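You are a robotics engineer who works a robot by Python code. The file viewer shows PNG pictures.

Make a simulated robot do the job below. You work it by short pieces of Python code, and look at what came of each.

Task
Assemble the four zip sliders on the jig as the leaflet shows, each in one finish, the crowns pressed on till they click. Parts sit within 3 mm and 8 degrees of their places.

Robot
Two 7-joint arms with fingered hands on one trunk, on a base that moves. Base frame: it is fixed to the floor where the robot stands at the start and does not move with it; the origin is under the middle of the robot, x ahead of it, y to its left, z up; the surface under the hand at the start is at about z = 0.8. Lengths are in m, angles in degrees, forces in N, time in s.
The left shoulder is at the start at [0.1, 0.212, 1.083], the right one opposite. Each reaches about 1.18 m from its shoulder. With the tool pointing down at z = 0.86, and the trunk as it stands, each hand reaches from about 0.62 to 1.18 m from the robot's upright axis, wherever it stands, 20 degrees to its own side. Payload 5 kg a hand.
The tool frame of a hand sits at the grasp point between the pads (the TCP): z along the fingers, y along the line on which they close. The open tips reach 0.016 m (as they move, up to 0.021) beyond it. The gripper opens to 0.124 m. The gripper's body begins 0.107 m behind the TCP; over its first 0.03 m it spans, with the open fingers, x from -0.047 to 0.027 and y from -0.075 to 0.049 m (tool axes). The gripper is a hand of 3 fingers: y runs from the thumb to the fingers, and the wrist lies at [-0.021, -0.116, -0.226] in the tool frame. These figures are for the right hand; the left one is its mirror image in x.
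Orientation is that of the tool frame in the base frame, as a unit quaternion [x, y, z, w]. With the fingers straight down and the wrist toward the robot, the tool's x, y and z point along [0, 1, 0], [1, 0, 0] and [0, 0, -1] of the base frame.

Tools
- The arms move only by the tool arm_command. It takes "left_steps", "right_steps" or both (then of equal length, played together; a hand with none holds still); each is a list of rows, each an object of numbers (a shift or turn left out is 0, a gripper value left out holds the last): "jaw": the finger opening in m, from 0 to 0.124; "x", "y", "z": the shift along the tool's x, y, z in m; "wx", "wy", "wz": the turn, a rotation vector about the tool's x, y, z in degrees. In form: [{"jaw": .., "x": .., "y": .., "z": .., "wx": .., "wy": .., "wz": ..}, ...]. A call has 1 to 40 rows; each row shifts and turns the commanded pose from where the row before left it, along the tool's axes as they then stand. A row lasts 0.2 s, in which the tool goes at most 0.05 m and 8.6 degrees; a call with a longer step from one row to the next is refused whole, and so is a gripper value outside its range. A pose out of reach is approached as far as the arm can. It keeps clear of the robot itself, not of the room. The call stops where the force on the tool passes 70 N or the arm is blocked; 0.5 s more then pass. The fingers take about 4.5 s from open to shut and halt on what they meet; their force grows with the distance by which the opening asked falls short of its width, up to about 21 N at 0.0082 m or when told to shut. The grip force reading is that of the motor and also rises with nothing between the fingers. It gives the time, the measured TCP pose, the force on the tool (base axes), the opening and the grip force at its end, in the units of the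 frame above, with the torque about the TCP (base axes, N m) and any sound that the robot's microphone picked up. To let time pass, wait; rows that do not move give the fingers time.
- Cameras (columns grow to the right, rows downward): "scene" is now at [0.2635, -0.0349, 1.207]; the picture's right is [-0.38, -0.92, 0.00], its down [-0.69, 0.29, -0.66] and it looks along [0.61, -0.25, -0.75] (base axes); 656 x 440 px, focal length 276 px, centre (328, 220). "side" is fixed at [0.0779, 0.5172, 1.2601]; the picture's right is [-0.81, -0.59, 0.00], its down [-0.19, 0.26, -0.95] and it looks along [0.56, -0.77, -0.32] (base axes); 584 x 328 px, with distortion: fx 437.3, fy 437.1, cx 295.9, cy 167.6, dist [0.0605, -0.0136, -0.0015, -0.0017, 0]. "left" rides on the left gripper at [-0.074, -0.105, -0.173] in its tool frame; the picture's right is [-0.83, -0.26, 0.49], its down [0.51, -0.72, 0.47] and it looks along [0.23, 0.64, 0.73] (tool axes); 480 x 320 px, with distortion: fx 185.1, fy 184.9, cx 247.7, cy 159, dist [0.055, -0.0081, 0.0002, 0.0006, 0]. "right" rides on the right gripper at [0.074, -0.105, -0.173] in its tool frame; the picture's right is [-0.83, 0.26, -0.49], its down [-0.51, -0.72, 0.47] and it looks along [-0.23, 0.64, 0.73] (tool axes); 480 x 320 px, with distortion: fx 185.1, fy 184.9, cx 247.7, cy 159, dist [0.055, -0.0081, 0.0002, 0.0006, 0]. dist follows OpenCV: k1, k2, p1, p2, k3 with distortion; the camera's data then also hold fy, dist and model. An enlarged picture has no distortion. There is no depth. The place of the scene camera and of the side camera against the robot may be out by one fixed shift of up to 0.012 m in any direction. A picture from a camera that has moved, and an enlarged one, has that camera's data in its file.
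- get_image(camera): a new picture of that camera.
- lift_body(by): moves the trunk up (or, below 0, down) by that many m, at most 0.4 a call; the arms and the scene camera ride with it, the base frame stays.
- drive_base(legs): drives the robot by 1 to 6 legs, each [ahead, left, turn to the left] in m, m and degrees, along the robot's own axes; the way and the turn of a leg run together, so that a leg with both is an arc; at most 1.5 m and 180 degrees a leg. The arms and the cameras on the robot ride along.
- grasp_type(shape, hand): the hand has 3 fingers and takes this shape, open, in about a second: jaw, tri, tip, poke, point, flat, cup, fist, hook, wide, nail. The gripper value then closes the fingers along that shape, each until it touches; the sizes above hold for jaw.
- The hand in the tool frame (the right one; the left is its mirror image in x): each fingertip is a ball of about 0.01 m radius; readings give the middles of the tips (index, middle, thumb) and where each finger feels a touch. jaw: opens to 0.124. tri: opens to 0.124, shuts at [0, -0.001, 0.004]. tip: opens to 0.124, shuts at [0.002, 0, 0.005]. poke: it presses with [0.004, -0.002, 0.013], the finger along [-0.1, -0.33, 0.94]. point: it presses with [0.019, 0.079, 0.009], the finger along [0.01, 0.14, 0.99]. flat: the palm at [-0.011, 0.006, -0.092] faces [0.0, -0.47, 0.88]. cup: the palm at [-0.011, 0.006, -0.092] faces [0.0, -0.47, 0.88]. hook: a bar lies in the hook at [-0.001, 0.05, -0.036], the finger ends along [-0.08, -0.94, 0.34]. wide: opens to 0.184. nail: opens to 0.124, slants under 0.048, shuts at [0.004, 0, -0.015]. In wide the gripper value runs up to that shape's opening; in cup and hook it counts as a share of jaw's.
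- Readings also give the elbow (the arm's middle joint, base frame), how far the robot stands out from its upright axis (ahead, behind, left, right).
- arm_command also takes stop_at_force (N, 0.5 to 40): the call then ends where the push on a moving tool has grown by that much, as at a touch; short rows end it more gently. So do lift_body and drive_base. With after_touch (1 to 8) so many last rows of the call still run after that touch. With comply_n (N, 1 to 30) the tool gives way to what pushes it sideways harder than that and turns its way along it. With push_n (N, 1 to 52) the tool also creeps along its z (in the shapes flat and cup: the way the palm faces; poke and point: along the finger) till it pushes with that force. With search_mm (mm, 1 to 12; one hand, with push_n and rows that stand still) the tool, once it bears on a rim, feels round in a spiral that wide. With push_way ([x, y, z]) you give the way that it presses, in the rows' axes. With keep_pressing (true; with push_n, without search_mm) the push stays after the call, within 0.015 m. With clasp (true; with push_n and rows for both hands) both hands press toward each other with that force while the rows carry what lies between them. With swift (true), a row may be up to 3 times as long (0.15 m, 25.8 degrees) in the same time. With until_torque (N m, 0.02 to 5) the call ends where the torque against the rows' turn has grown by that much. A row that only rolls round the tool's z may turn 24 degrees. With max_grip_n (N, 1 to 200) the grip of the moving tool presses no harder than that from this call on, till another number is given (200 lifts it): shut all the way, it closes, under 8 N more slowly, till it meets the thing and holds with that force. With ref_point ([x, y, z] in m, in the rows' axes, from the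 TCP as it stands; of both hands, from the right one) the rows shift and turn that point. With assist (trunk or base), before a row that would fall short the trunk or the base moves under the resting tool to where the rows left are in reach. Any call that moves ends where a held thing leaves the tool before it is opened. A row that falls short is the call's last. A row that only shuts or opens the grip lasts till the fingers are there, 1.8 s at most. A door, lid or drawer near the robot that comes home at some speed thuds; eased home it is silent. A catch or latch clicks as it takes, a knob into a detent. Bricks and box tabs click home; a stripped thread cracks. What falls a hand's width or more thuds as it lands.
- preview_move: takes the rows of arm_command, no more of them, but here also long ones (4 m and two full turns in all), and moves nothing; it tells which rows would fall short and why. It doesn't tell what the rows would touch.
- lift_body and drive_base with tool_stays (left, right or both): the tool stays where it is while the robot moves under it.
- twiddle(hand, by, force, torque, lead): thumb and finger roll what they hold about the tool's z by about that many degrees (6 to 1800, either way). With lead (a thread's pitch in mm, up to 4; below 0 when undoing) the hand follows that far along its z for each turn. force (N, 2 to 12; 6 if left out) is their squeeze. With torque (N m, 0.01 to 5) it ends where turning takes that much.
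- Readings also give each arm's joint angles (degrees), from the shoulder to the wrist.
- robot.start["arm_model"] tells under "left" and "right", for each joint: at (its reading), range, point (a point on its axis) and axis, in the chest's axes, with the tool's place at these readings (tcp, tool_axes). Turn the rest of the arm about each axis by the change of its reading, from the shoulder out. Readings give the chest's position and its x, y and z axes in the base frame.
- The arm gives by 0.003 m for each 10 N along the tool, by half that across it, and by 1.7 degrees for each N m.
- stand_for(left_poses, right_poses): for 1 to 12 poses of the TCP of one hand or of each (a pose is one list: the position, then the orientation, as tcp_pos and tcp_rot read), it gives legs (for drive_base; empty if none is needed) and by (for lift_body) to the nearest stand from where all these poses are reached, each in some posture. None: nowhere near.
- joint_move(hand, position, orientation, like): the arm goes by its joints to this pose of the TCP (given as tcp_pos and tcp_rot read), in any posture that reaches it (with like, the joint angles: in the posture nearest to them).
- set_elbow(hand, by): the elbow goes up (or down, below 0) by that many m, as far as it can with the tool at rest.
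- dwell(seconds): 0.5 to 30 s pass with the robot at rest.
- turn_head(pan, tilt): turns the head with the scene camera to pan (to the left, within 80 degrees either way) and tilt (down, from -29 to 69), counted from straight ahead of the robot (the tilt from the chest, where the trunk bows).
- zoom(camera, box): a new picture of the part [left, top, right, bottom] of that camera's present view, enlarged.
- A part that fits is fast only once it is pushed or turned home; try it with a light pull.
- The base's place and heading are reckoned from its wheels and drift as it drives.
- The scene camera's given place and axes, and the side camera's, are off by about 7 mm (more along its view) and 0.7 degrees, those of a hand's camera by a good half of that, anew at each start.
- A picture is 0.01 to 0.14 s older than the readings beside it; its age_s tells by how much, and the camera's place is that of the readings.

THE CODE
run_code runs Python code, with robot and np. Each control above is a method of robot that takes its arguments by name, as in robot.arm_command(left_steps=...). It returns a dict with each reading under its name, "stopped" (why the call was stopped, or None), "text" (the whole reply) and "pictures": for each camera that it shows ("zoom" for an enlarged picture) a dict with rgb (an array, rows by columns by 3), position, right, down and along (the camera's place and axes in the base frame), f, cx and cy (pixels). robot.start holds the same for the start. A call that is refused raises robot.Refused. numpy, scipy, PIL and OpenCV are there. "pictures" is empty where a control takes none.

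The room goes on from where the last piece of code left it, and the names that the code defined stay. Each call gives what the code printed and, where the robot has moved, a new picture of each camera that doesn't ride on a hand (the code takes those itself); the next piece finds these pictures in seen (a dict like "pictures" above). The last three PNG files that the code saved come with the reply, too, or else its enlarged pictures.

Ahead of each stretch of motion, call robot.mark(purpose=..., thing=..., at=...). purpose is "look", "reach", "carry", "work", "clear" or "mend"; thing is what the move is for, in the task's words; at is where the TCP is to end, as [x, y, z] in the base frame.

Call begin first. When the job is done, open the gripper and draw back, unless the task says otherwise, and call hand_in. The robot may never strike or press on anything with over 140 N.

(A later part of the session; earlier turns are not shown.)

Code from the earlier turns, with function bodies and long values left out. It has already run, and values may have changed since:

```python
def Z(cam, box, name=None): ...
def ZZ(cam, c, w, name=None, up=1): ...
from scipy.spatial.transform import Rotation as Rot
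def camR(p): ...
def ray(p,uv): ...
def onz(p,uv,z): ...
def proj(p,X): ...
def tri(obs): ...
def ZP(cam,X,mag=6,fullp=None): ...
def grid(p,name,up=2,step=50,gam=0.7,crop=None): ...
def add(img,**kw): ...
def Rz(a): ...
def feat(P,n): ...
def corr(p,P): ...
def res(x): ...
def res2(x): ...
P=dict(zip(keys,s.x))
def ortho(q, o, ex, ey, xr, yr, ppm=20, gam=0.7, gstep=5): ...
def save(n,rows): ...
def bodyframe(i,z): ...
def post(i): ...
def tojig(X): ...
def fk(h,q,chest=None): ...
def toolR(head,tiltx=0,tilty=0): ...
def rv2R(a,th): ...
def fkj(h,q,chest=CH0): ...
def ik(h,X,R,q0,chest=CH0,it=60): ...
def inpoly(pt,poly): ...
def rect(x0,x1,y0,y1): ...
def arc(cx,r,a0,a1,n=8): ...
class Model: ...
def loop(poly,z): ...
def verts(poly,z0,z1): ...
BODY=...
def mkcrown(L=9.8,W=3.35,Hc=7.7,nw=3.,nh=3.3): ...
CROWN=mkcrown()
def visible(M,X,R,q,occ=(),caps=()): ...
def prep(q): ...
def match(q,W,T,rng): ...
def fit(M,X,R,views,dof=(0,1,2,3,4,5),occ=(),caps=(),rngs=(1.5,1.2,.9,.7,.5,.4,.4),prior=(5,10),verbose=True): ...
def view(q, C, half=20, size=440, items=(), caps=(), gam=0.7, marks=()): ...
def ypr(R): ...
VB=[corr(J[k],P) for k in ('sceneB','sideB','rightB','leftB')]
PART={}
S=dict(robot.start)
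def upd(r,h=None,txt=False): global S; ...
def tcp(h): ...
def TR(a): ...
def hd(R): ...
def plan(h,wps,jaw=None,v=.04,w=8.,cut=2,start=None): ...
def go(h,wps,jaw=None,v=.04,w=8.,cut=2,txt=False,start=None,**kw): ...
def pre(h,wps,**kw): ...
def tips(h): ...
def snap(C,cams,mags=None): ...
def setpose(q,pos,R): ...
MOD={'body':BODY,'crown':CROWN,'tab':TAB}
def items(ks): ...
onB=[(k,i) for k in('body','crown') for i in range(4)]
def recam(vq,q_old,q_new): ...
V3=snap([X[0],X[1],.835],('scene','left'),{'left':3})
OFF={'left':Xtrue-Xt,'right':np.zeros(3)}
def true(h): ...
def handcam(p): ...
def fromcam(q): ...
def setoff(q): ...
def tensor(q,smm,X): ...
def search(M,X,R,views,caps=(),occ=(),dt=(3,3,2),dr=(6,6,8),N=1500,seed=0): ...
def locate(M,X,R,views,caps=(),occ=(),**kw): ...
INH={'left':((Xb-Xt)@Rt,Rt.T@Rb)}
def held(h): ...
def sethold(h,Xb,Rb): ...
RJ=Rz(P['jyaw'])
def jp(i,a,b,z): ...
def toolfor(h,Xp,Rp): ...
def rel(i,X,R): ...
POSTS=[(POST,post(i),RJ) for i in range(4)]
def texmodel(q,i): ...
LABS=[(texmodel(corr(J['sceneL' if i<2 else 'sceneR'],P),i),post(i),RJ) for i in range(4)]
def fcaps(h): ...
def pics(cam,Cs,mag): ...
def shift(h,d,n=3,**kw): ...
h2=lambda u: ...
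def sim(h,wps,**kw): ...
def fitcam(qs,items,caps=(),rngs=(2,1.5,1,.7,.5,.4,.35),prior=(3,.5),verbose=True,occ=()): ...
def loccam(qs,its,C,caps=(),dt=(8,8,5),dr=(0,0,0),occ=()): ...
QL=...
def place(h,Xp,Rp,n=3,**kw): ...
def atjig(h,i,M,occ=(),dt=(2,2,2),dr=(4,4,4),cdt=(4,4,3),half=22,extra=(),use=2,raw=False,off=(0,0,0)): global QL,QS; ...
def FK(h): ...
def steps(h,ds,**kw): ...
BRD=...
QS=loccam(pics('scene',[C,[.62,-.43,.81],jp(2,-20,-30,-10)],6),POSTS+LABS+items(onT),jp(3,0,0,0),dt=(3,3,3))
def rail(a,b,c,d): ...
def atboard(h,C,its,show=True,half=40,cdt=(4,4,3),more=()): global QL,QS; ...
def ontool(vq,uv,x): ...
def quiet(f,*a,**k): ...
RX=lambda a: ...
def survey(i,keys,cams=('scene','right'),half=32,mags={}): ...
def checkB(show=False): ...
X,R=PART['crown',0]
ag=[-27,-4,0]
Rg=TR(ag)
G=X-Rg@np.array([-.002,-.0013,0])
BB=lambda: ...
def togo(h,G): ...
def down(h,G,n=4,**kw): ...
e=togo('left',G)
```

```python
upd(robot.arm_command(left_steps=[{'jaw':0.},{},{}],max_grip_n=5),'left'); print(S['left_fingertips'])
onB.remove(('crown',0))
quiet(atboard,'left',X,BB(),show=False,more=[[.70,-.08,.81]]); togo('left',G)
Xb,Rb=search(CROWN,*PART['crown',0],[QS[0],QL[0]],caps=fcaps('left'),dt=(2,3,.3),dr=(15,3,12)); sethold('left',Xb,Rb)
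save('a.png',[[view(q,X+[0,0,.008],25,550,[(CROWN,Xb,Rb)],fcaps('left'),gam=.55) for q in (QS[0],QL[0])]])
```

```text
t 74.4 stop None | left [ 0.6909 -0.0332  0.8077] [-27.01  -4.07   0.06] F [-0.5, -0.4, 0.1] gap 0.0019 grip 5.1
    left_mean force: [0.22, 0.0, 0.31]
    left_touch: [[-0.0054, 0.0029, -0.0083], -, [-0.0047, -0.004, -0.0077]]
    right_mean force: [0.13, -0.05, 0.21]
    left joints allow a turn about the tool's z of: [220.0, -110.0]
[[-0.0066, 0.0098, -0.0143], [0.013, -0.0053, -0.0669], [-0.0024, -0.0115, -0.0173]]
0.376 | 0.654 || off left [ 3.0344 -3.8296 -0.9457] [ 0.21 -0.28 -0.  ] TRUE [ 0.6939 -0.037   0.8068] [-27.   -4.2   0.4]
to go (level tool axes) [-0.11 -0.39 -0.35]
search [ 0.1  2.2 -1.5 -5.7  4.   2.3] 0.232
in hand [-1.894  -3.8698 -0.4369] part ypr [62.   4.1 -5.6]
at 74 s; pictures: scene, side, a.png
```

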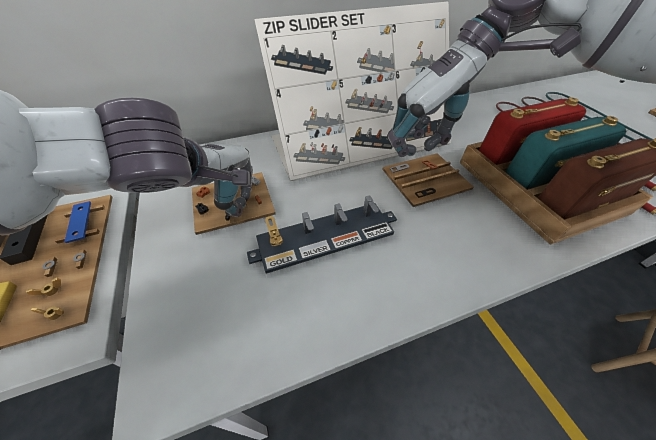

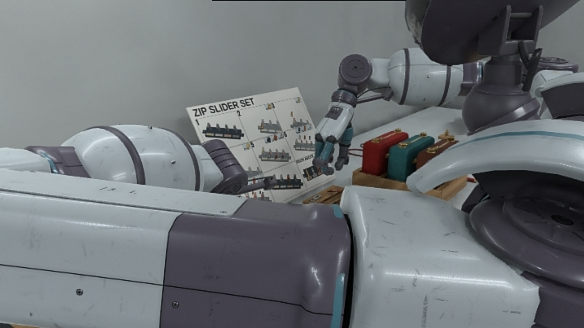

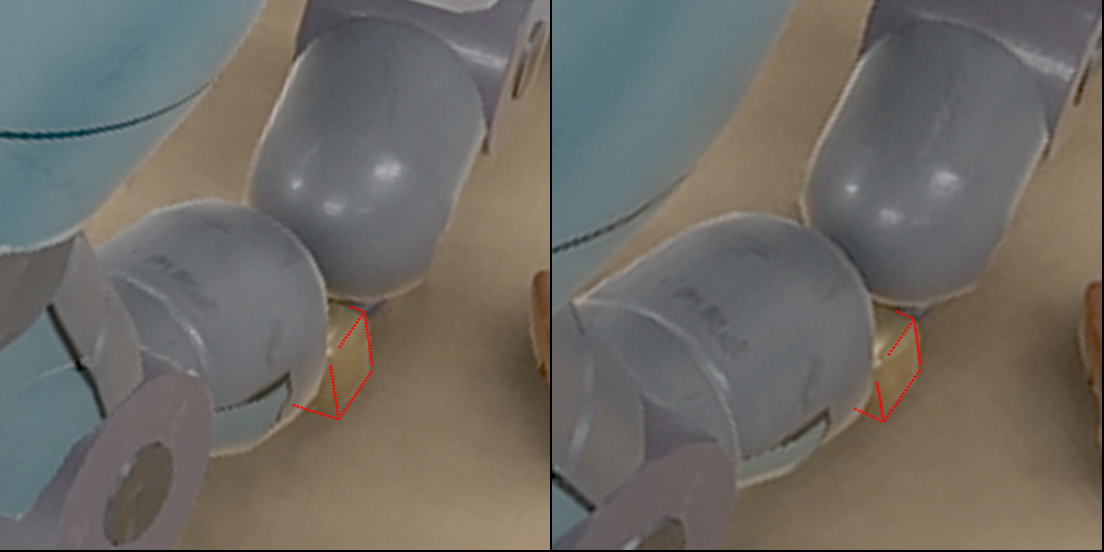

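```python
sethold('left',PART['crown',0][0]+true('left')[1]@[0,-.001,0],PART['crown',0][1])
robot.mark(purpose='carry',thing='gold crown',at=[.549,-.072,.851])
Xt,Rt=tcp('left')
go('left',[(Xt+[0,0,.06],hd(Rt)),(Xt+[-.05,-.01,.11],[-45,-4,0])],v=.016); print(S['left_fingertips'])
def inhand(q,h):
    X,R=true(h); return setpose(q,(q['position']-X)@R,R.T@camR(q))
def capsH(h):
    X,R=true(h); return [((c-X)@R,r) for c,r in fcaps(h)]
def midair(h,M,others,its=None,half=22):
    loccam.h=h; C=held(h)[0]; its=its or (BB()+POSTS+LABS); X,R=true(h)
    ql=quiet(loccam,pics(h,[C],5)+pics(h,[C+[0,0,.81-C[2]]-R[:,0]*(.07 if h=='left' else -.07)]*1,1.7)+pics(h,[C],2),its,np.array([C[0],C[1],.81]),fcaps(h),dt=(5,5,3))[0]; setoff(ql); C=held(h)[0]; vs=[ql]
    for c in others:
        vs.append(quiet(loccam,pics(c,[C],8)+pics(c,[jp(1,-20,-30,-20),[.71,-.02,.81]],6 if c in('scene','side') else 3),BB()+POSTS+LABS,jp(0,0,0,0),fcaps(h),dt=(3,3,3))[0])
    save('a.png',[[view(q,C+[0,0,.004],half,440,it,gam=.55) for q in vs] for it in ([(M,*held(h))],[])])
    return [inhand(q,h) for q in vs]
HV=midair('left',CROWN,('scene','right'))
```

```text
in hand [-2.1    -2.5582 -1.7418] part ypr [59.9  0.   0. ]
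t 77.0 stop None | left [ 0.6426 -0.0413  0.918 ] [-45.08  -3.96  -0.02] F [-0.1, -0.4, 0.3] gap 0.0018 grip 5.2
    left_touch: [[-0.0051, 0.0036, -0.0068], -, [-0.0042, -0.0037, -0.0082]]
    left joints allow a turn about the tool's z of: [210.0, -140.0]
[[-0.0066, 0.0098, -0.0143], [0.0125, -0.0043, -0.0679], [-0.0024, -0.0115, -0.0173]]
0.442 || 
off left [ 0.3141 -5.6818  0.5806] [ 0.11 -0.27 -0.04]
0.69 || 
0.33 ||
at 77 s; pictures: scene, side, a.png
```

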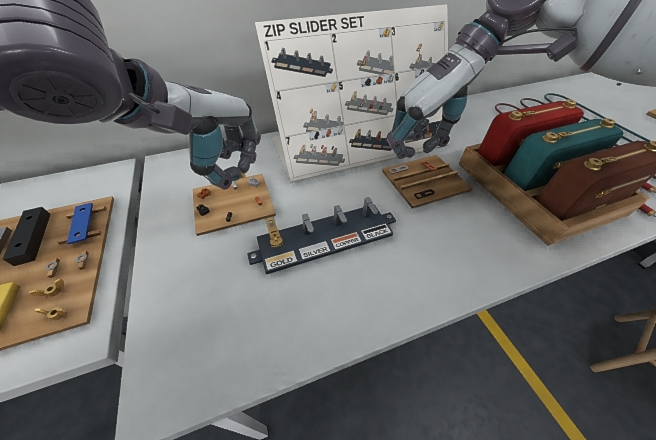

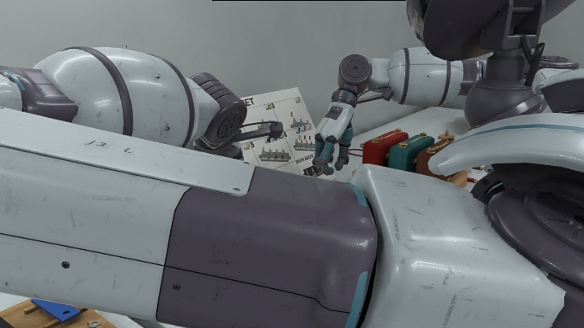

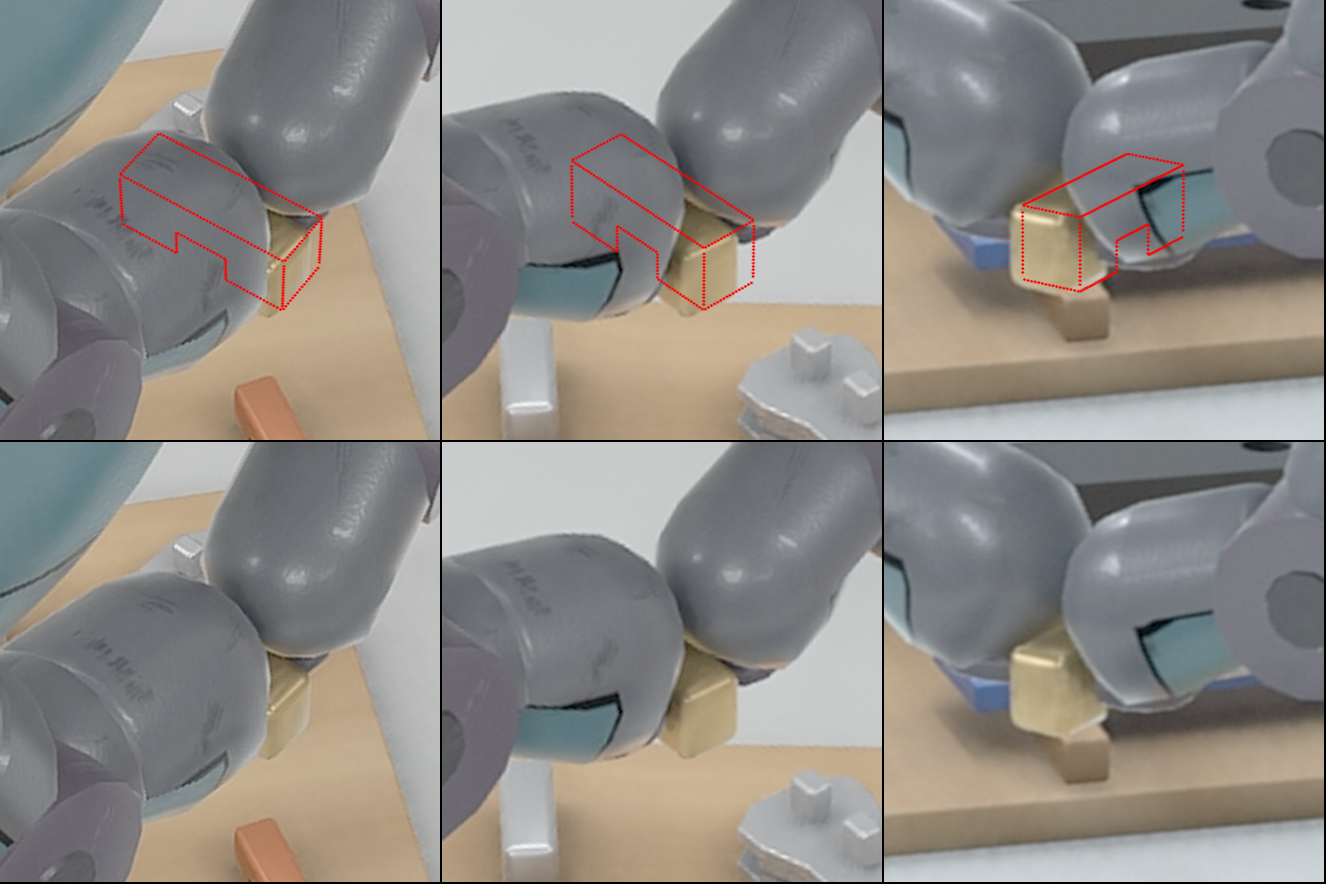

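```python
from scipy.spatial import ConvexHull
class Crown(Model):
    def __init__(s,L=10.,W=3.5,H=8.,r=1.2,rb=.3,nw=3.,nh=3.4):
        s.d=(L,W,H,r); s.pr=[(rect(-L+.4,L-.4,-W+.4,W-.4),.1,H-.4,[])]; V=[]
        for sx,sy,a0 in ((1,1,0),(-1,1,90),(-1,-1,180),(1,-1,270)):
            for a in np.radians(a0+np.linspace(0,90,5)):
                c=np.array([sx*(L-r),sy*(W-r)]); u=np.array([np.cos(a),np.sin(a)])
                V+=[(*(c+u*(r-rb)),0),(*(c+u*r),rb)]
                for e in np.radians([0,22,45,67,90]): V.append((*(c+u*r*np.cos(e)),H-r+r*np.sin(e)))
        s.V=np.array(V); s.nw=nw; s.nh=nh
    def setview(s,c):
        L,W,H,r=s.d; al=-c/np.linalg.norm(c); e1=np.cross(al,[.1,.2,1]); e1/=np.linalg.norm(e1); e2=np.cross(al,e1); d=s.V-c
        h=ConvexHull(np.stack([d@e1/(d@al),d@e2/(d@al)],1)).vertices; sg=[(s.V[h[i]],s.V[h[(i+1)%len(h)]]) for i in range(len(h))]
        y=W*np.sign(c[1]); nw,nh=s.nw,s.nh
        if abs(c[1])>.2*np.linalg.norm(c): sg+=[((-nw,y,0),(-nw,y,nh)),((nw,y,0),(nw,y,nh)),((-nw,y,nh),(nw,y,nh))]
        m=Model([],[k for k in sg if np.linalg.norm(np.subtract(*k))>.05],.3); k=~((np.abs(m.p[:,0])<nw-.01)&(m.p[:,2]<1)); s.p=m.p[k]; s.t=m.t[k]
def visible(M,X,R,q,occ=(),caps=()):
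    c=(q['position']-X)@R*1000
    if hasattr(M,'setview'): M.setview(c); v=np.ones(len(M.p),bool)
    else: v=~M.blocked(M.p,c)
    W=X+M.p@R.T/1000
    for M2,X2,R2 in occ: v&=~M2.blocked((W-X2)@R2*1000,(q['position']-X2)@R2*1000,60)
    d=q['position']-W; d/=np.linalg.norm(d,axis=1)[:,None]
    for cc,r in caps:
        t=np.maximum(((cc-W)*d).sum(1),0); v&=np.linalg.norm(W+d*t[:,None]-cc,axis=1)>r
    uv=proj(q,W); Hh,Ww=q['rgb'].shape[:2]
    return v&(uv[:,0]>3)&(uv[:,1]>3)&(uv[:,0]<Ww-3)&(uv[:,1]<Hh-3)
ql3=fitcam(corr(V3[1],P),items([('body',1),('body',2),('body',3)])+items([('crown',i) for i in range(4)]),rngs=(3,3,2,1.5,1,.7,.5,.4))
VC=VB[:3]+[ql3]
def cscore(M):
    tot=[]
    for i in range(4):
        X,R=fit(M,*PART['crown',i],VC,dof=(0,1,2,5),rngs=(.5,.4),verbose=False)
        for q in VC:
            v=visible(M,X,R,q); W=X+M.p[v]@R.T/1000; u,n,w=match(q,W,M.t[v]@R.T,.5); tot.append(np.minimum(np.abs(((proj(q,W)-u)*n).sum(1)),.35))
    return np.concatenate(tot).mean()
d=[10,3.5,8,1.2]; best=cscore(Crown(*d)); print(best)
for it in range(2):
  for j in range(4):
    for st in (.15,-.15):
        d2=list(d); d2[j]+=st*(2 if j==3 else 1); s_=cscore(Crown(*d2))
        if s_<best: best,d=s_,d2; break
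print(d,best); CROWN=Crown(*d); MOD['crown']=CROWN
for i in range(1,4): PART['crown',i]=fit(CROWN,*PART['crown',i],VC,dof=(0,1,2,5),rngs=(.5,.4))
def tcaps(h):
    t=np.array(S[h+'_fingertips']); out=[]
    for c,d,r in ((t[0]+[0,-.0018,0],[0,.85,-.5],.0100),(t[2]+[0,-.0028,.0008],[0,-.96,-.27],.0112)):
        for k in range(8): out.append((c+np.array(d)*.004*k,r+.0002*k))
    return out
for sd in (0,1):
    x,r=locate(CROWN,*INH['left'],HV,caps=tcaps('left'),dt=(1.5,2,1),dr=(8,6,12),seed=sd); print(x*1000,ypr(true('left')[1]@r))
def hview(HV,h,M,x,r,half=16,size=440):
    X,R=true(h); ims=[]
    for q in HV: ims.append(view(setpose(q,X+R@q['position'],R@camR(q)),X+R@x+[0,0,.004],half,size,[(M,X+R@x,R@r)],[(X+R@c,k) for c,k in tcaps(h)],gam=.55))
    save('a.png',[ims[k:k+3] for k in range(0,len(ims),3)])
hview(HV,'left',CROWN,x,r)
```

```text
cam left [2171] med 0.05 [-1.72 -1.7  -0.34 -0.09  0.1   0.05]
0.11968235961316466
[9.85, 3.5, 7.85, 1.2] 0.11223646723540867
fit n [189, 233, 229, 227] med 0.037 moved [0.0767 0.0362 0.1563] [ 0.   0.  -0.1]
fit n [189, 233, 229, 227] med 0.053 moved [-0.0462 -0.0638  0.301 ] [0.  0.  0.2]
fit n [229, 233, 229, 227] med 0.041 moved [-0.0803  0.0323  0.3214] [0.  0.  0.6]
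search [ 0.4  1.8 -0.1 -1.6 -3.6  0.4] 0.575
fit n [62, 86, 90] med 0.049 moved [-0.1066  0.3905 -0.0118] [-1.6  0.6 -1.8]
[-1.7337 -3.9049 -1.7704] [40.4 -2.9 -3. ]
search [ 0.3  1.8 -0.1 -1.5 -3.1  0.7] 0.574
fit n [63, 87, 89] med 0.057 moved [-0.1057  0.4222  0.0013] [-1.1  0.4 -2.2]
[-1.7665 -3.9576 -1.7278] [40.4 -2.6 -2.3]
at 77 s; pictures: a.png
```

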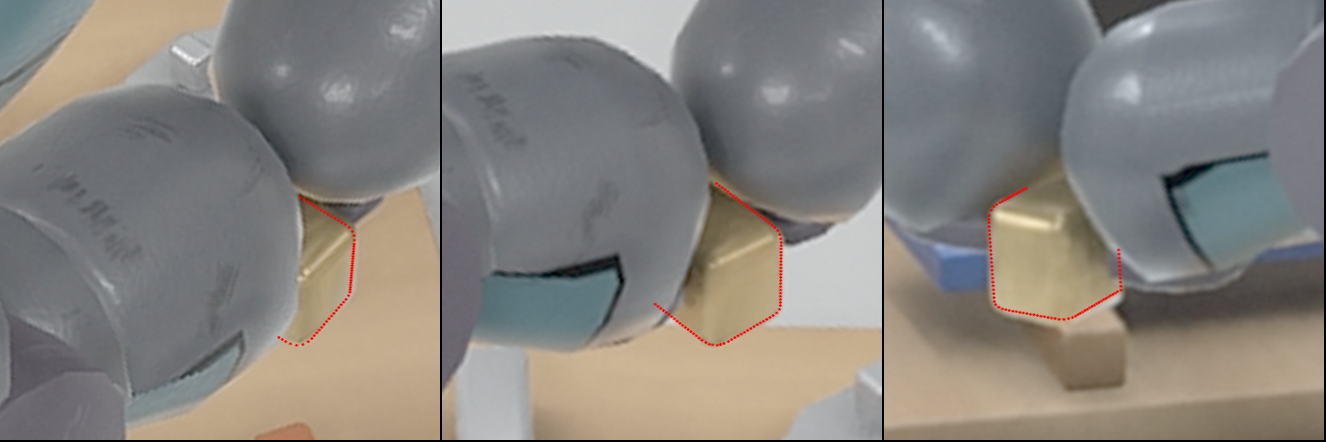

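```python
RY=lambda a:Rot.from_euler('y',a,degrees=True).as_matrix()
INH['left']=(x,r@RY(1.3))
def seat(i,up=0):
    X,R=PART['body',i]; R=Rz(np.radians(ypr(R)[0])); e=rel(i,X,R)[0]; return jp(i,e[0],e[1],2.2+up),R
OFF['left']=np.array([-.5,-5.2,.9])/1000
Xg,ag=toolfor('left',*seat(0,13)); print(Xg,ag)
go('left',[(Xg+[0,0,.04],ag),(Xg,ag)],v=.022,w=7); print(S['left_fingertips'])
def jigviews(h,i,other=None,cdt=(4,4,3)):
    loccam.h=h; j=2 if i<2 else 1; sg=-1 if hd(tcp(h)[1])[0]<0 else 1
    its=POSTS+LABS
    ql=quiet(loccam,pics(h,[held(h)[0]],4.5)+pics(h,[held(h)[0]],2.5)+pics(h,[jp(i,-30,sg*70,-30)],2.3),its,jp(i,-40,0,-40),fcaps(h),dt=cdt)[0]; setoff(ql)
    qs=quiet(loccam,pics('scene',[jp(i,-25,0,8)],10)+pics('scene',[jp(i,-25,0,-20),jp(j,-20,-30 if j==2 else 30,-10)],6),its,jp(i,0,0,0),fcaps(h),dt=(3,3,3))[0]
    vs=[qs,ql]
    if other: vs.append(quiet(loccam,pics(other,[jp(i,-20,0,5)],8)+pics(other,[jp(1,-15,-30,-20)],2.5),its,jp(1,0,0,0),fcaps(h)+fcaps(other),dt=(4,4,4),occ=POSTS)[0])
    return vs
def showjig(h,i,M,vs,half=20,raw=True,keys=('body','tab')):
    X,R=true(h); cp=[(X+R@c,k) for c,k in tcaps(h)]
    save('a.png',[[view(q,jp(i,-21,0,7),half,min(550,1320//len(vs)),it,cp,gam=.55) for q in vs] for it in ([(M,*held(h))]+items([(k,i) for k in keys]),[])[:1+raw]])
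vs=jigviews('left',0,'right'); print(rel(0,*held('left')))
HV2=[inhand(q,'left') for q in vs]
x,r=locate(CROWN,*INH['left'],HV[1:]+HV2[:2],caps=tcaps('left'),dt=(1,1,1),dr=(4,4,6)); INH['left']=(x,r); print(x*1000,rel(0,*held('left')))
showjig('left',0,CROWN,vs)
```

```text
[ 0.5498 -0.0688  0.8634] [-88.9036  -1.7289  -1.1537]
t 79.5 stop None | left [ 0.5484 -0.0711  0.8617] [-88.84  -1.71  -1.28] F [0.7, 0.1, 0.8] gap 0.0018 grip 4.5
    left_touch: [[-0.0053, 0.0028, -0.0085], -, [-0.004, -0.0035, -0.0078]]
    left joints allow a turn about the tool's z of: [180.0, -150.0]
[[-0.0066, 0.0098, -0.0143], [0.0125, -0.0043, -0.0679], [-0.0024, -0.0115, -0.0173]]
0.685 || 
off left [-0.5239 -5.3947  1.2083] [-0.06 -0.3  -0.12]
0.749 || 
0.512 || 
(array([-22.26,  -2.89,  13.8 ]), array([-1.5,  0.1, -0.2]))
search [-0.2  0.1 -0.1  2.1 -0.3  1. ] 0.665
fit n [90, 93, 87, 66] med 0.064 moved [-0.0887  0.3999 -0.0581] [ 0.7  0.1 -3.7]
[-2.0629 -3.7184 -1.6746] (array([-22.55,  -3.15,  13.76]), array([-4.2,  0. ,  2.6]))
at 80 s; pictures: scene, side, a.png
```

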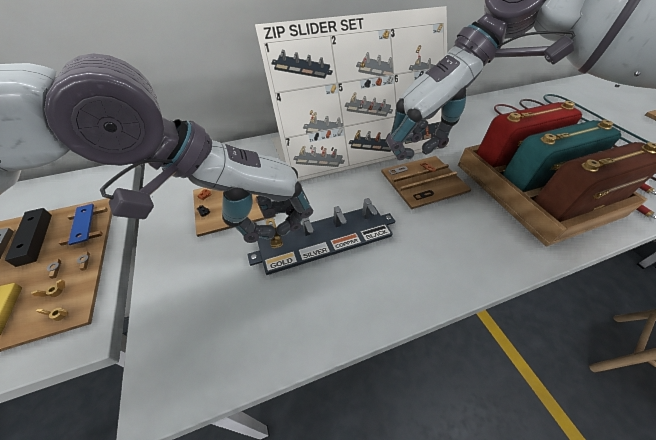

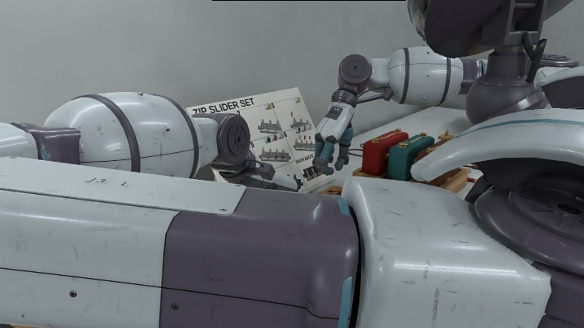

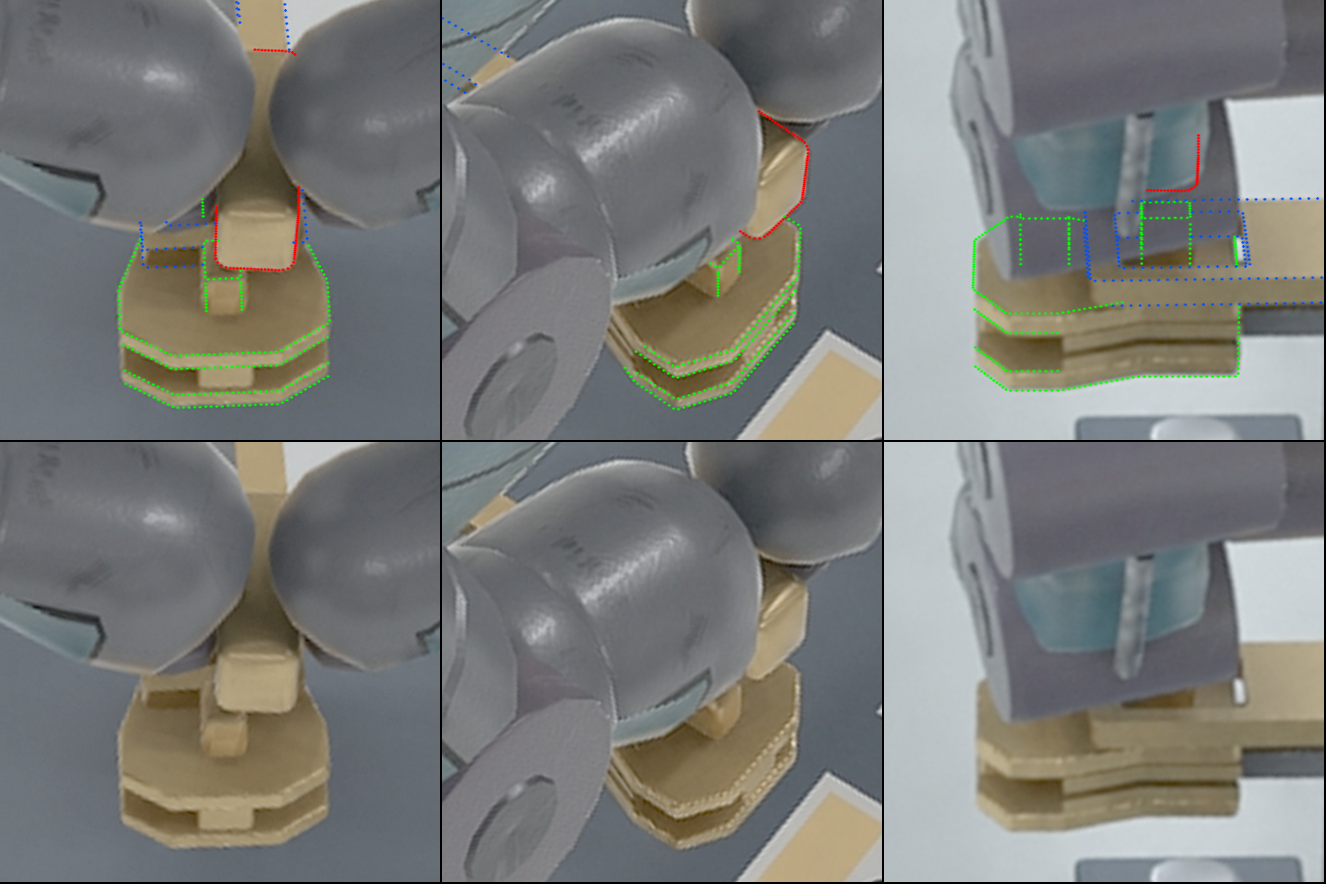

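```python
sethold('left',jp(0,-22.5,-3.05,13.78),RJ@Rz(np.radians(-3.2))@RX(1.4))
place('left',*seat(0,8),n=4)
vs=jigviews('left',0); print(rel(0,*held('left')), 'seat',rel(0,*seat(0)))
HV3=[inhand(q,'left') for q in vs]
x,r=locate(CROWN,*INH['left'],HV[1:]+HV2[:1]+HV3,caps=tcaps('left'),dt=(1,1,1),dr=(4,4,6)); Xt,Rt=true('left'); print(x*1000,rel(0,Xt+Rt@x,Rt@r))
showjig('left',0,CROWN,vs,raw=False,half=16)
```

```text
in hand [-2.0121 -3.8138 -1.6975] part ypr [-5.3 -0.   1.4]
t 80.8 stop None | left [ 0.55   -0.0689  0.8571] [-87.33  -3.18  -1.34] F [-0.5, -0.1, 0.0] gap 0.0018 grip 5.3
    left_touch: [[-0.005, 0.0032, -0.0079], -, [-0.0036, -0.0043, -0.0077]]
    left joints allow a turn about the tool's z of: [180.0, -150.0]
0.678 || 
off left [-0.4705 -4.0616  1.7995] [-0.17 -0.21 -0.02]
0.74 || 
(array([-21.08,   0.52,   9.67]), array([-1.6, -0. , -0.2])) seat (array([-20.89,  -0.37,   2.2 ]), array([-1.5,  0. ,  0. ]))
search [-0.1  0.3  0.   1.7 -0.4  2. ] 0.668
fit n [90, 93, 87, 87, 65] med 0.058 moved [-0.0454  0.2208  0.0745] [ 0.1  0.8 -2. ]
[-2.0856 -3.8607 -1.6415] (array([-21.16,   0.56,   9.61]), array([-1.6,  0.4,  1.5]))
at 81 s; pictures: scene, side, a.png
```

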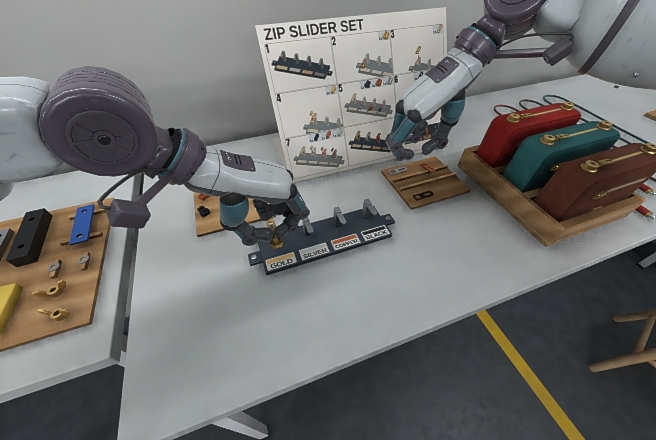

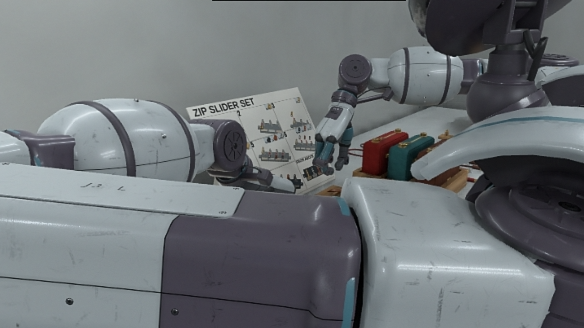

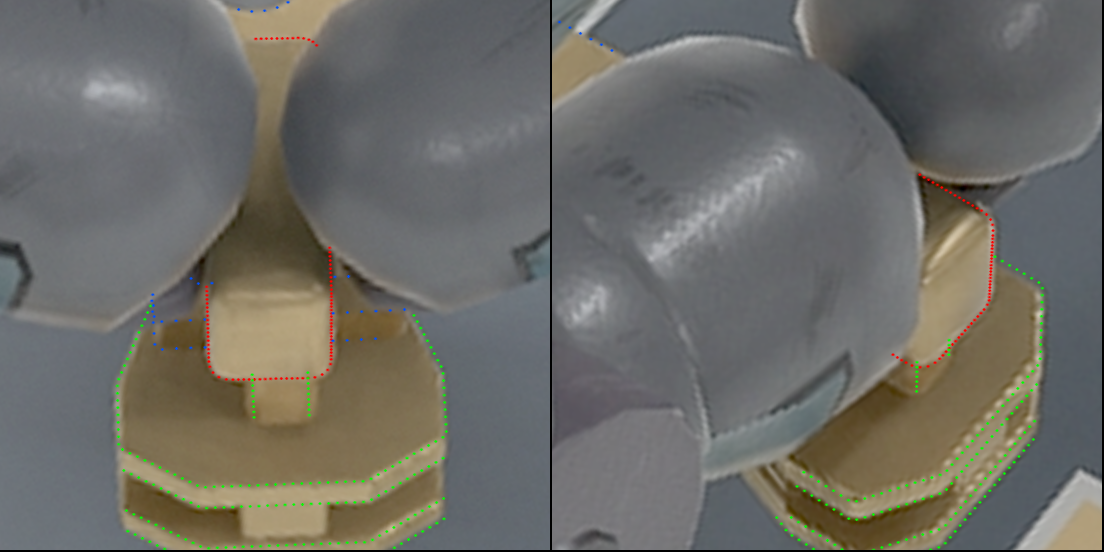

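```python
steps('left',[(.2,-.6,-.3),(0,-.15,-.7),(0,0,-1),(0,0,-1),(0,0,-1),(0,0,-.6)],stop_at_force=2)
vs=jigviews('left',0); print(rel(0,*held('left')), 'seat',rel(0,*seat(0)))
showjig('left',0,CROWN,vs,raw=False,half=16)
```

```text
t 82.2 stop None | left [ 0.5506 -0.0681  0.8553] [-87.44  -3.18  -1.45] F [-0.3, -0.5, 0.8] gap 0.0018 grip 5.1
    left_touch: [[-0.0051, 0.0029, -0.0087], -, [-0.0017, -0.0044, -0.008]]
    left joints allow a turn about the tool's z of: [180.0, -150.0]
fk [ 0.5 -0.3 -3.1]
0.663 || 
off left [-1.0851 -5.5414  0.7976] [-0.14 -0.41  0.08]
0.738 || 
(array([-21.07,  -0.16,   6.87]), array([-1.6, -0.1, -0.2])) seat (array([-20.89,  -0.37,   2.2 ]), array([-1.5,  0. ,  0. ]))
at 82 s; pictures: scene, side, a.png
```

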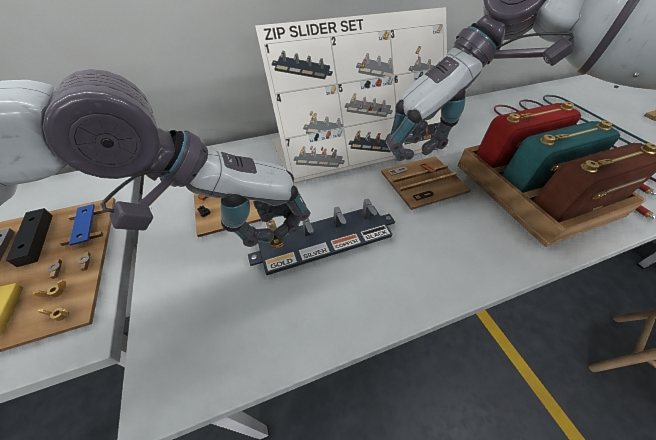

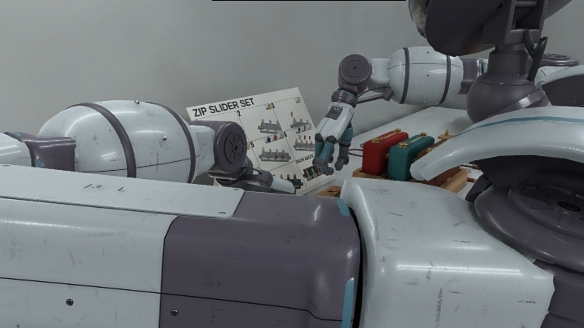

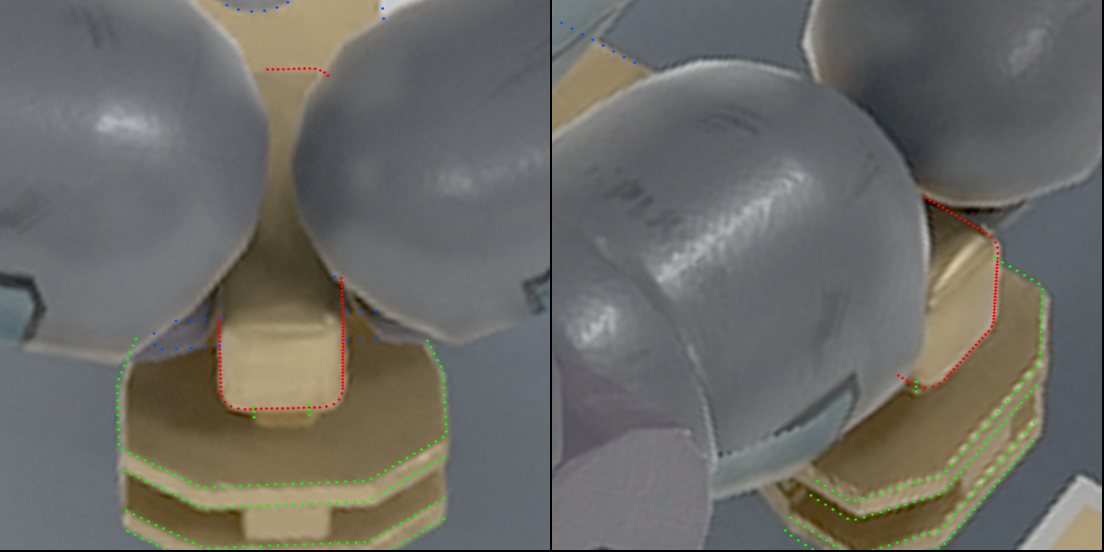

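```python
robot.mark(purpose='work',thing='gold crown',at=[.550,-.069,.850])
steps('left',[(0,0,-1)]*6,stop_at_force=4); print(S['left_fingertips'])
vs=jigviews('left',0); print(rel(0,*held('left')), 'seat',rel(0,*seat(0)))
showjig('left',0,CROWN,vs,raw=False,half=16)
```

```text
t 84.2 stop stopped in row 6 (left hand): the force on the tool changed by as much as was asked; the commanded pose now lies on the row's line, as far along as the tool got | left [ 0.5497 -0.0677  0.8513] [-87.44  -3.18  -1.45] F [-0.2, -0.5, 0.5] gap 0.0018 grip 5.4
    left_touch: [[-0.0046, 0.0029, -0.0078], -, [-0.0039, -0.0037, -0.0078]]
    left joints allow a turn about the tool's z of: [180.0, -150.0]
    heard: snap
    stopped in row 6 (left hand): the force on the tool changed by as much as was asked; the commanded pose now lies on the row's line, as far along as the tool got
fk [-0.5  0.4 -3.1]
[[-0.0066, 0.0098, -0.0143], [0.0125, -0.0043, -0.0679], [-0.0028, -0.0106, -0.0165]]
0.71 || 
off left [-0.384  -5.2143  0.9529] [-0.19 -0.42  0.07]
0.733 || 
(array([-21.3 ,   0.56,   3.02]), array([-1.6, -0.1, -0.2])) seat (array([-20.89,  -0.37,   2.2 ]), array([-1.5,  0. ,  0. ]))
at 84 s; pictures: scene, side, a.png
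```

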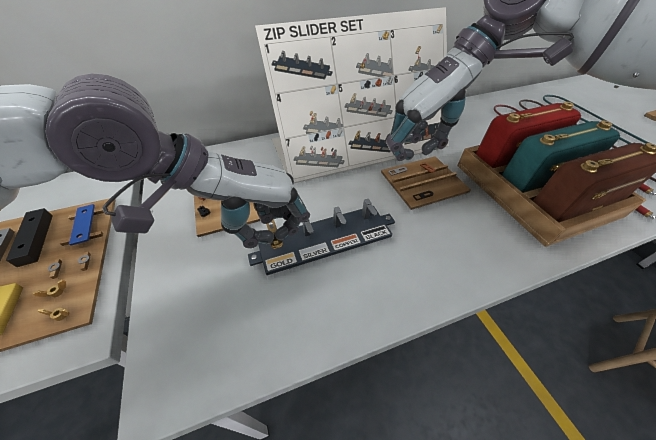

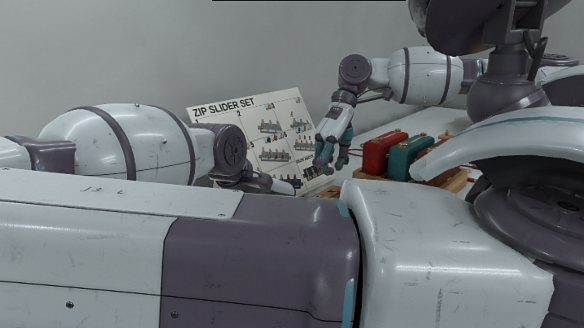

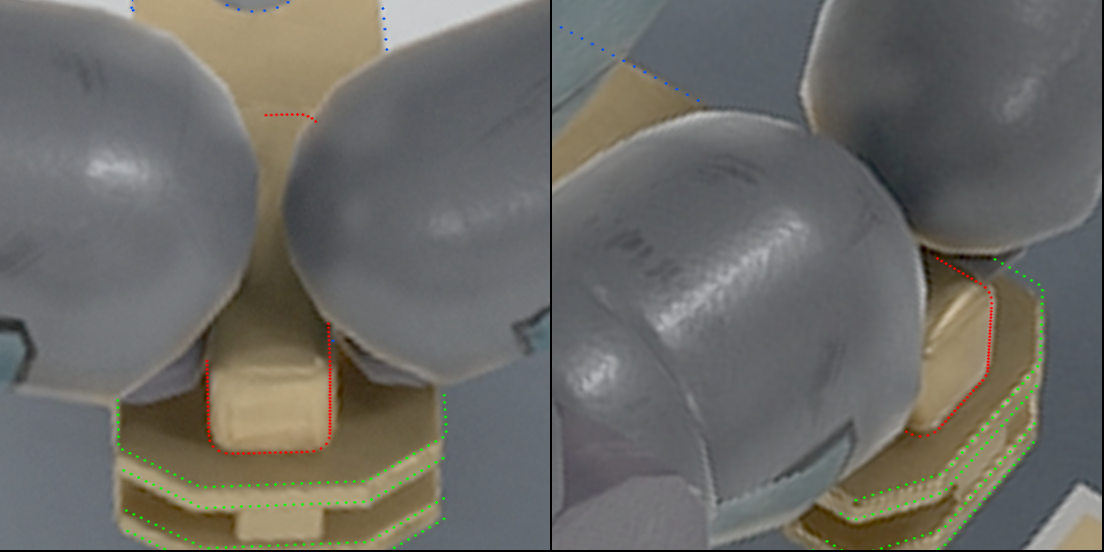

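```python
def both(h,i,vs):
    X,R=true(h); cp=[(X+R@c,k) for c,k in tcaps(h)]
    c=quiet(locate,CROWN,*held(h),vs[:2],caps=cp,dt=(1,1,1.5),dr=(2,2,2))
    b=quiet(locate,BODY,*PART['body',i],vs,caps=cp+fcaps(h),occ=[(CROWN,*c)]+items([('tab',i)]),dt=(1,1,1.5),dr=(3,3,3))
    print('hand-crown',rel(i,*held(h))[0],'crown',rel(i,*c),'body',rel(i,*b),'crown in body',((c[0]-b[0])@b[1]*1000).round(2))
upd(robot.arm_command(left_steps=[{}]*4,push_n=8),'left')
vs=jigviews('left',0); both('left',0,vs)
steps('left',[(0,0,.7)]*4+[(0,0,0)]*2,stop_at_force=2.5)
vs=jigviews('left',0); both('left',0,vs)
showjig('left',0,CROWN,vs,raw=False,half=16)
```

```text
t 85.5 stop None | left [ 0.5493 -0.0686  0.8513] [-87.44  -3.29  -1.45] F [-0.2, 0.4, 8.4] gap 0.0031 grip 4.9
    left_mean force: [-0.33, 0.45, 5.49]
    left_touch: [[-0.0048, 0.0032, -0.0099], -, [-0.0036, -0.0042, -0.0096]]
    right_mean force: [0.12, -0.12, 0.4]
    left joints allow a turn about the tool's z of: [180.0, -150.0]
0.695 || 
off left [-0.1398 -4.7351 -0.2104] [-0.15 -0.43  0.07]
0.742 || 
0.68 || 
0.71 || 
hand-crown [-21.44   0.14   1.85] crown (array([-21.26,   0.13,   3.07]), array([-1.1, -3.5,  2.2])) body (array([-20.24,  -0.26,  -6.08]), array([ 0.8, -2.9, -0.6])) crown in body [-0.55  0.31  9.2 ]
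t 86.4 stop stopped in row 2 (left hand): the force on the tool changed by as much as was asked; the commanded pose now lies on the row's line, as far along as the tool got | left [ 0.5486 -0.0678  0.8523] [-87.44  -3.18  -1.45] F [-0.1, -0.2, 1.6] gap 0.0023 grip 5.0
    left_touch: [[-0.0052, 0.0029, -0.0079], -, [-0.0023, -0.0034, -0.0083]]
    left joints allow a turn about the tool's z of: [180.0, -150.0]
    stopped in row 2 (left hand): the force on the tool changed by as much as was asked; the commanded pose now lies on the row's line, as far along as the tool got
fk [-1.2  0.1  0.1]
0.702 || 
off left [ 0.4372 -5.4785  0.0121] [-0.17 -0.41  0.07]
0.735 || 
0.719 || 
0.742 || 
hand-crown [-21.56   0.19   3.08] crown (array([-21.57,  -0.09,   3.37]), array([-1.9, -1. ,  2.1])) body (array([-20.96,  -0.43,  -5.75]), array([ 0.4, -0.7, -0.8])) crown in body [-0.49  0.22  9.13]
at 86 s; pictures: scene, side, a.png
```

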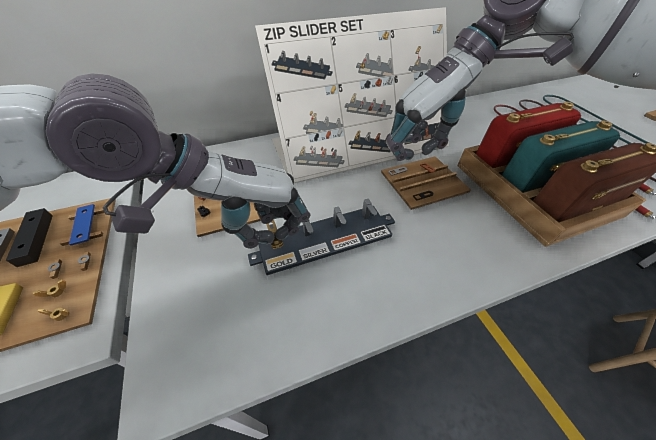

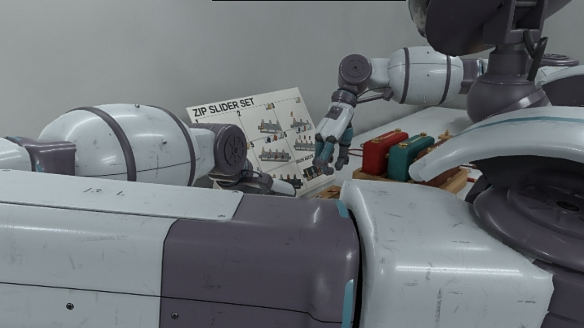

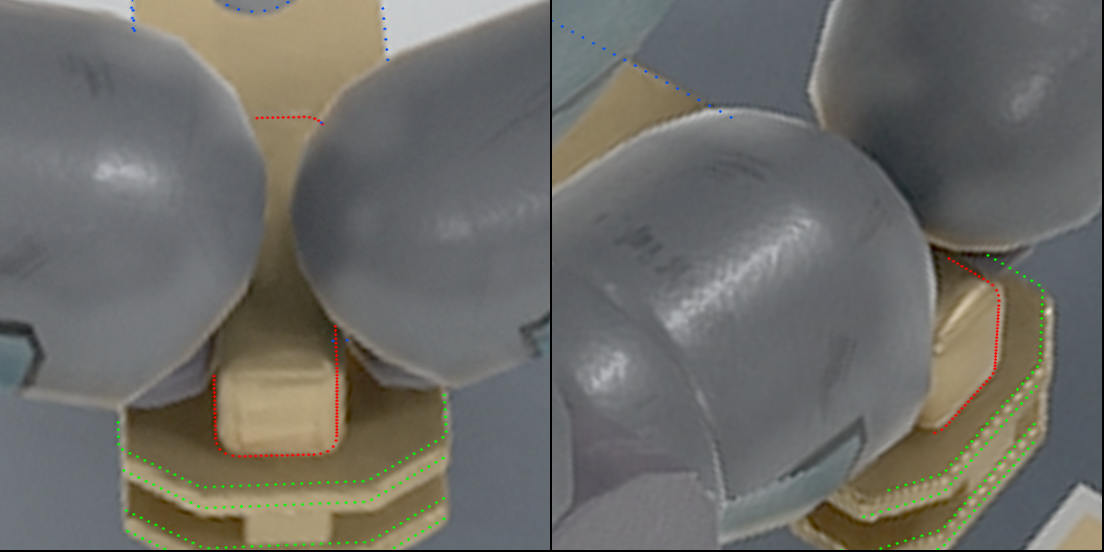

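```python
steps('left',[(0,0,.7)]*4+[(0,0,0)]*3)
vs=jigviews('left',0,'right'); both('left',0,vs)
showjig('left',0,CROWN,vs,raw=False,half=16)
```

```text
t 88.2 stop None | left [ 0.5503 -0.0664  0.8538] [-87.44  -3.18  -1.45] F [-0.2, -1.0, 0.0] gap 0.0 grip 4.9
    left_mean force: [-0.03, -0.28, -1.62]
    left_touch: [[-0.0036, 0.0032, -0.0065], -, [-0.0052, -0.005, -0.0058]]
    right_mean force: [-0.08, 0.16, 0.04]
    left joints allow a turn about the tool's z of: [180.0, -150.0]
fk [1.1 0.8 3.1]
0.662 || 
off left [-0.9446 -6.2276  0.7796] [-0.18 -0.45  0.09]
0.747 || 
0.501 || 
0.732 || 
0.683 || 
hand-crown [-21.27   0.85   5.34] crown (array([-21.39,   1.17,   3.91]), array([-0.6,  1.1,  2.6])) body (array([-21.18,   0.56,  -4.76]), array([-1.1,  0.5, -1.3])) crown in body [-0.29  0.42  8.68]
at 88 s; pictures: scene, side, a.png
```

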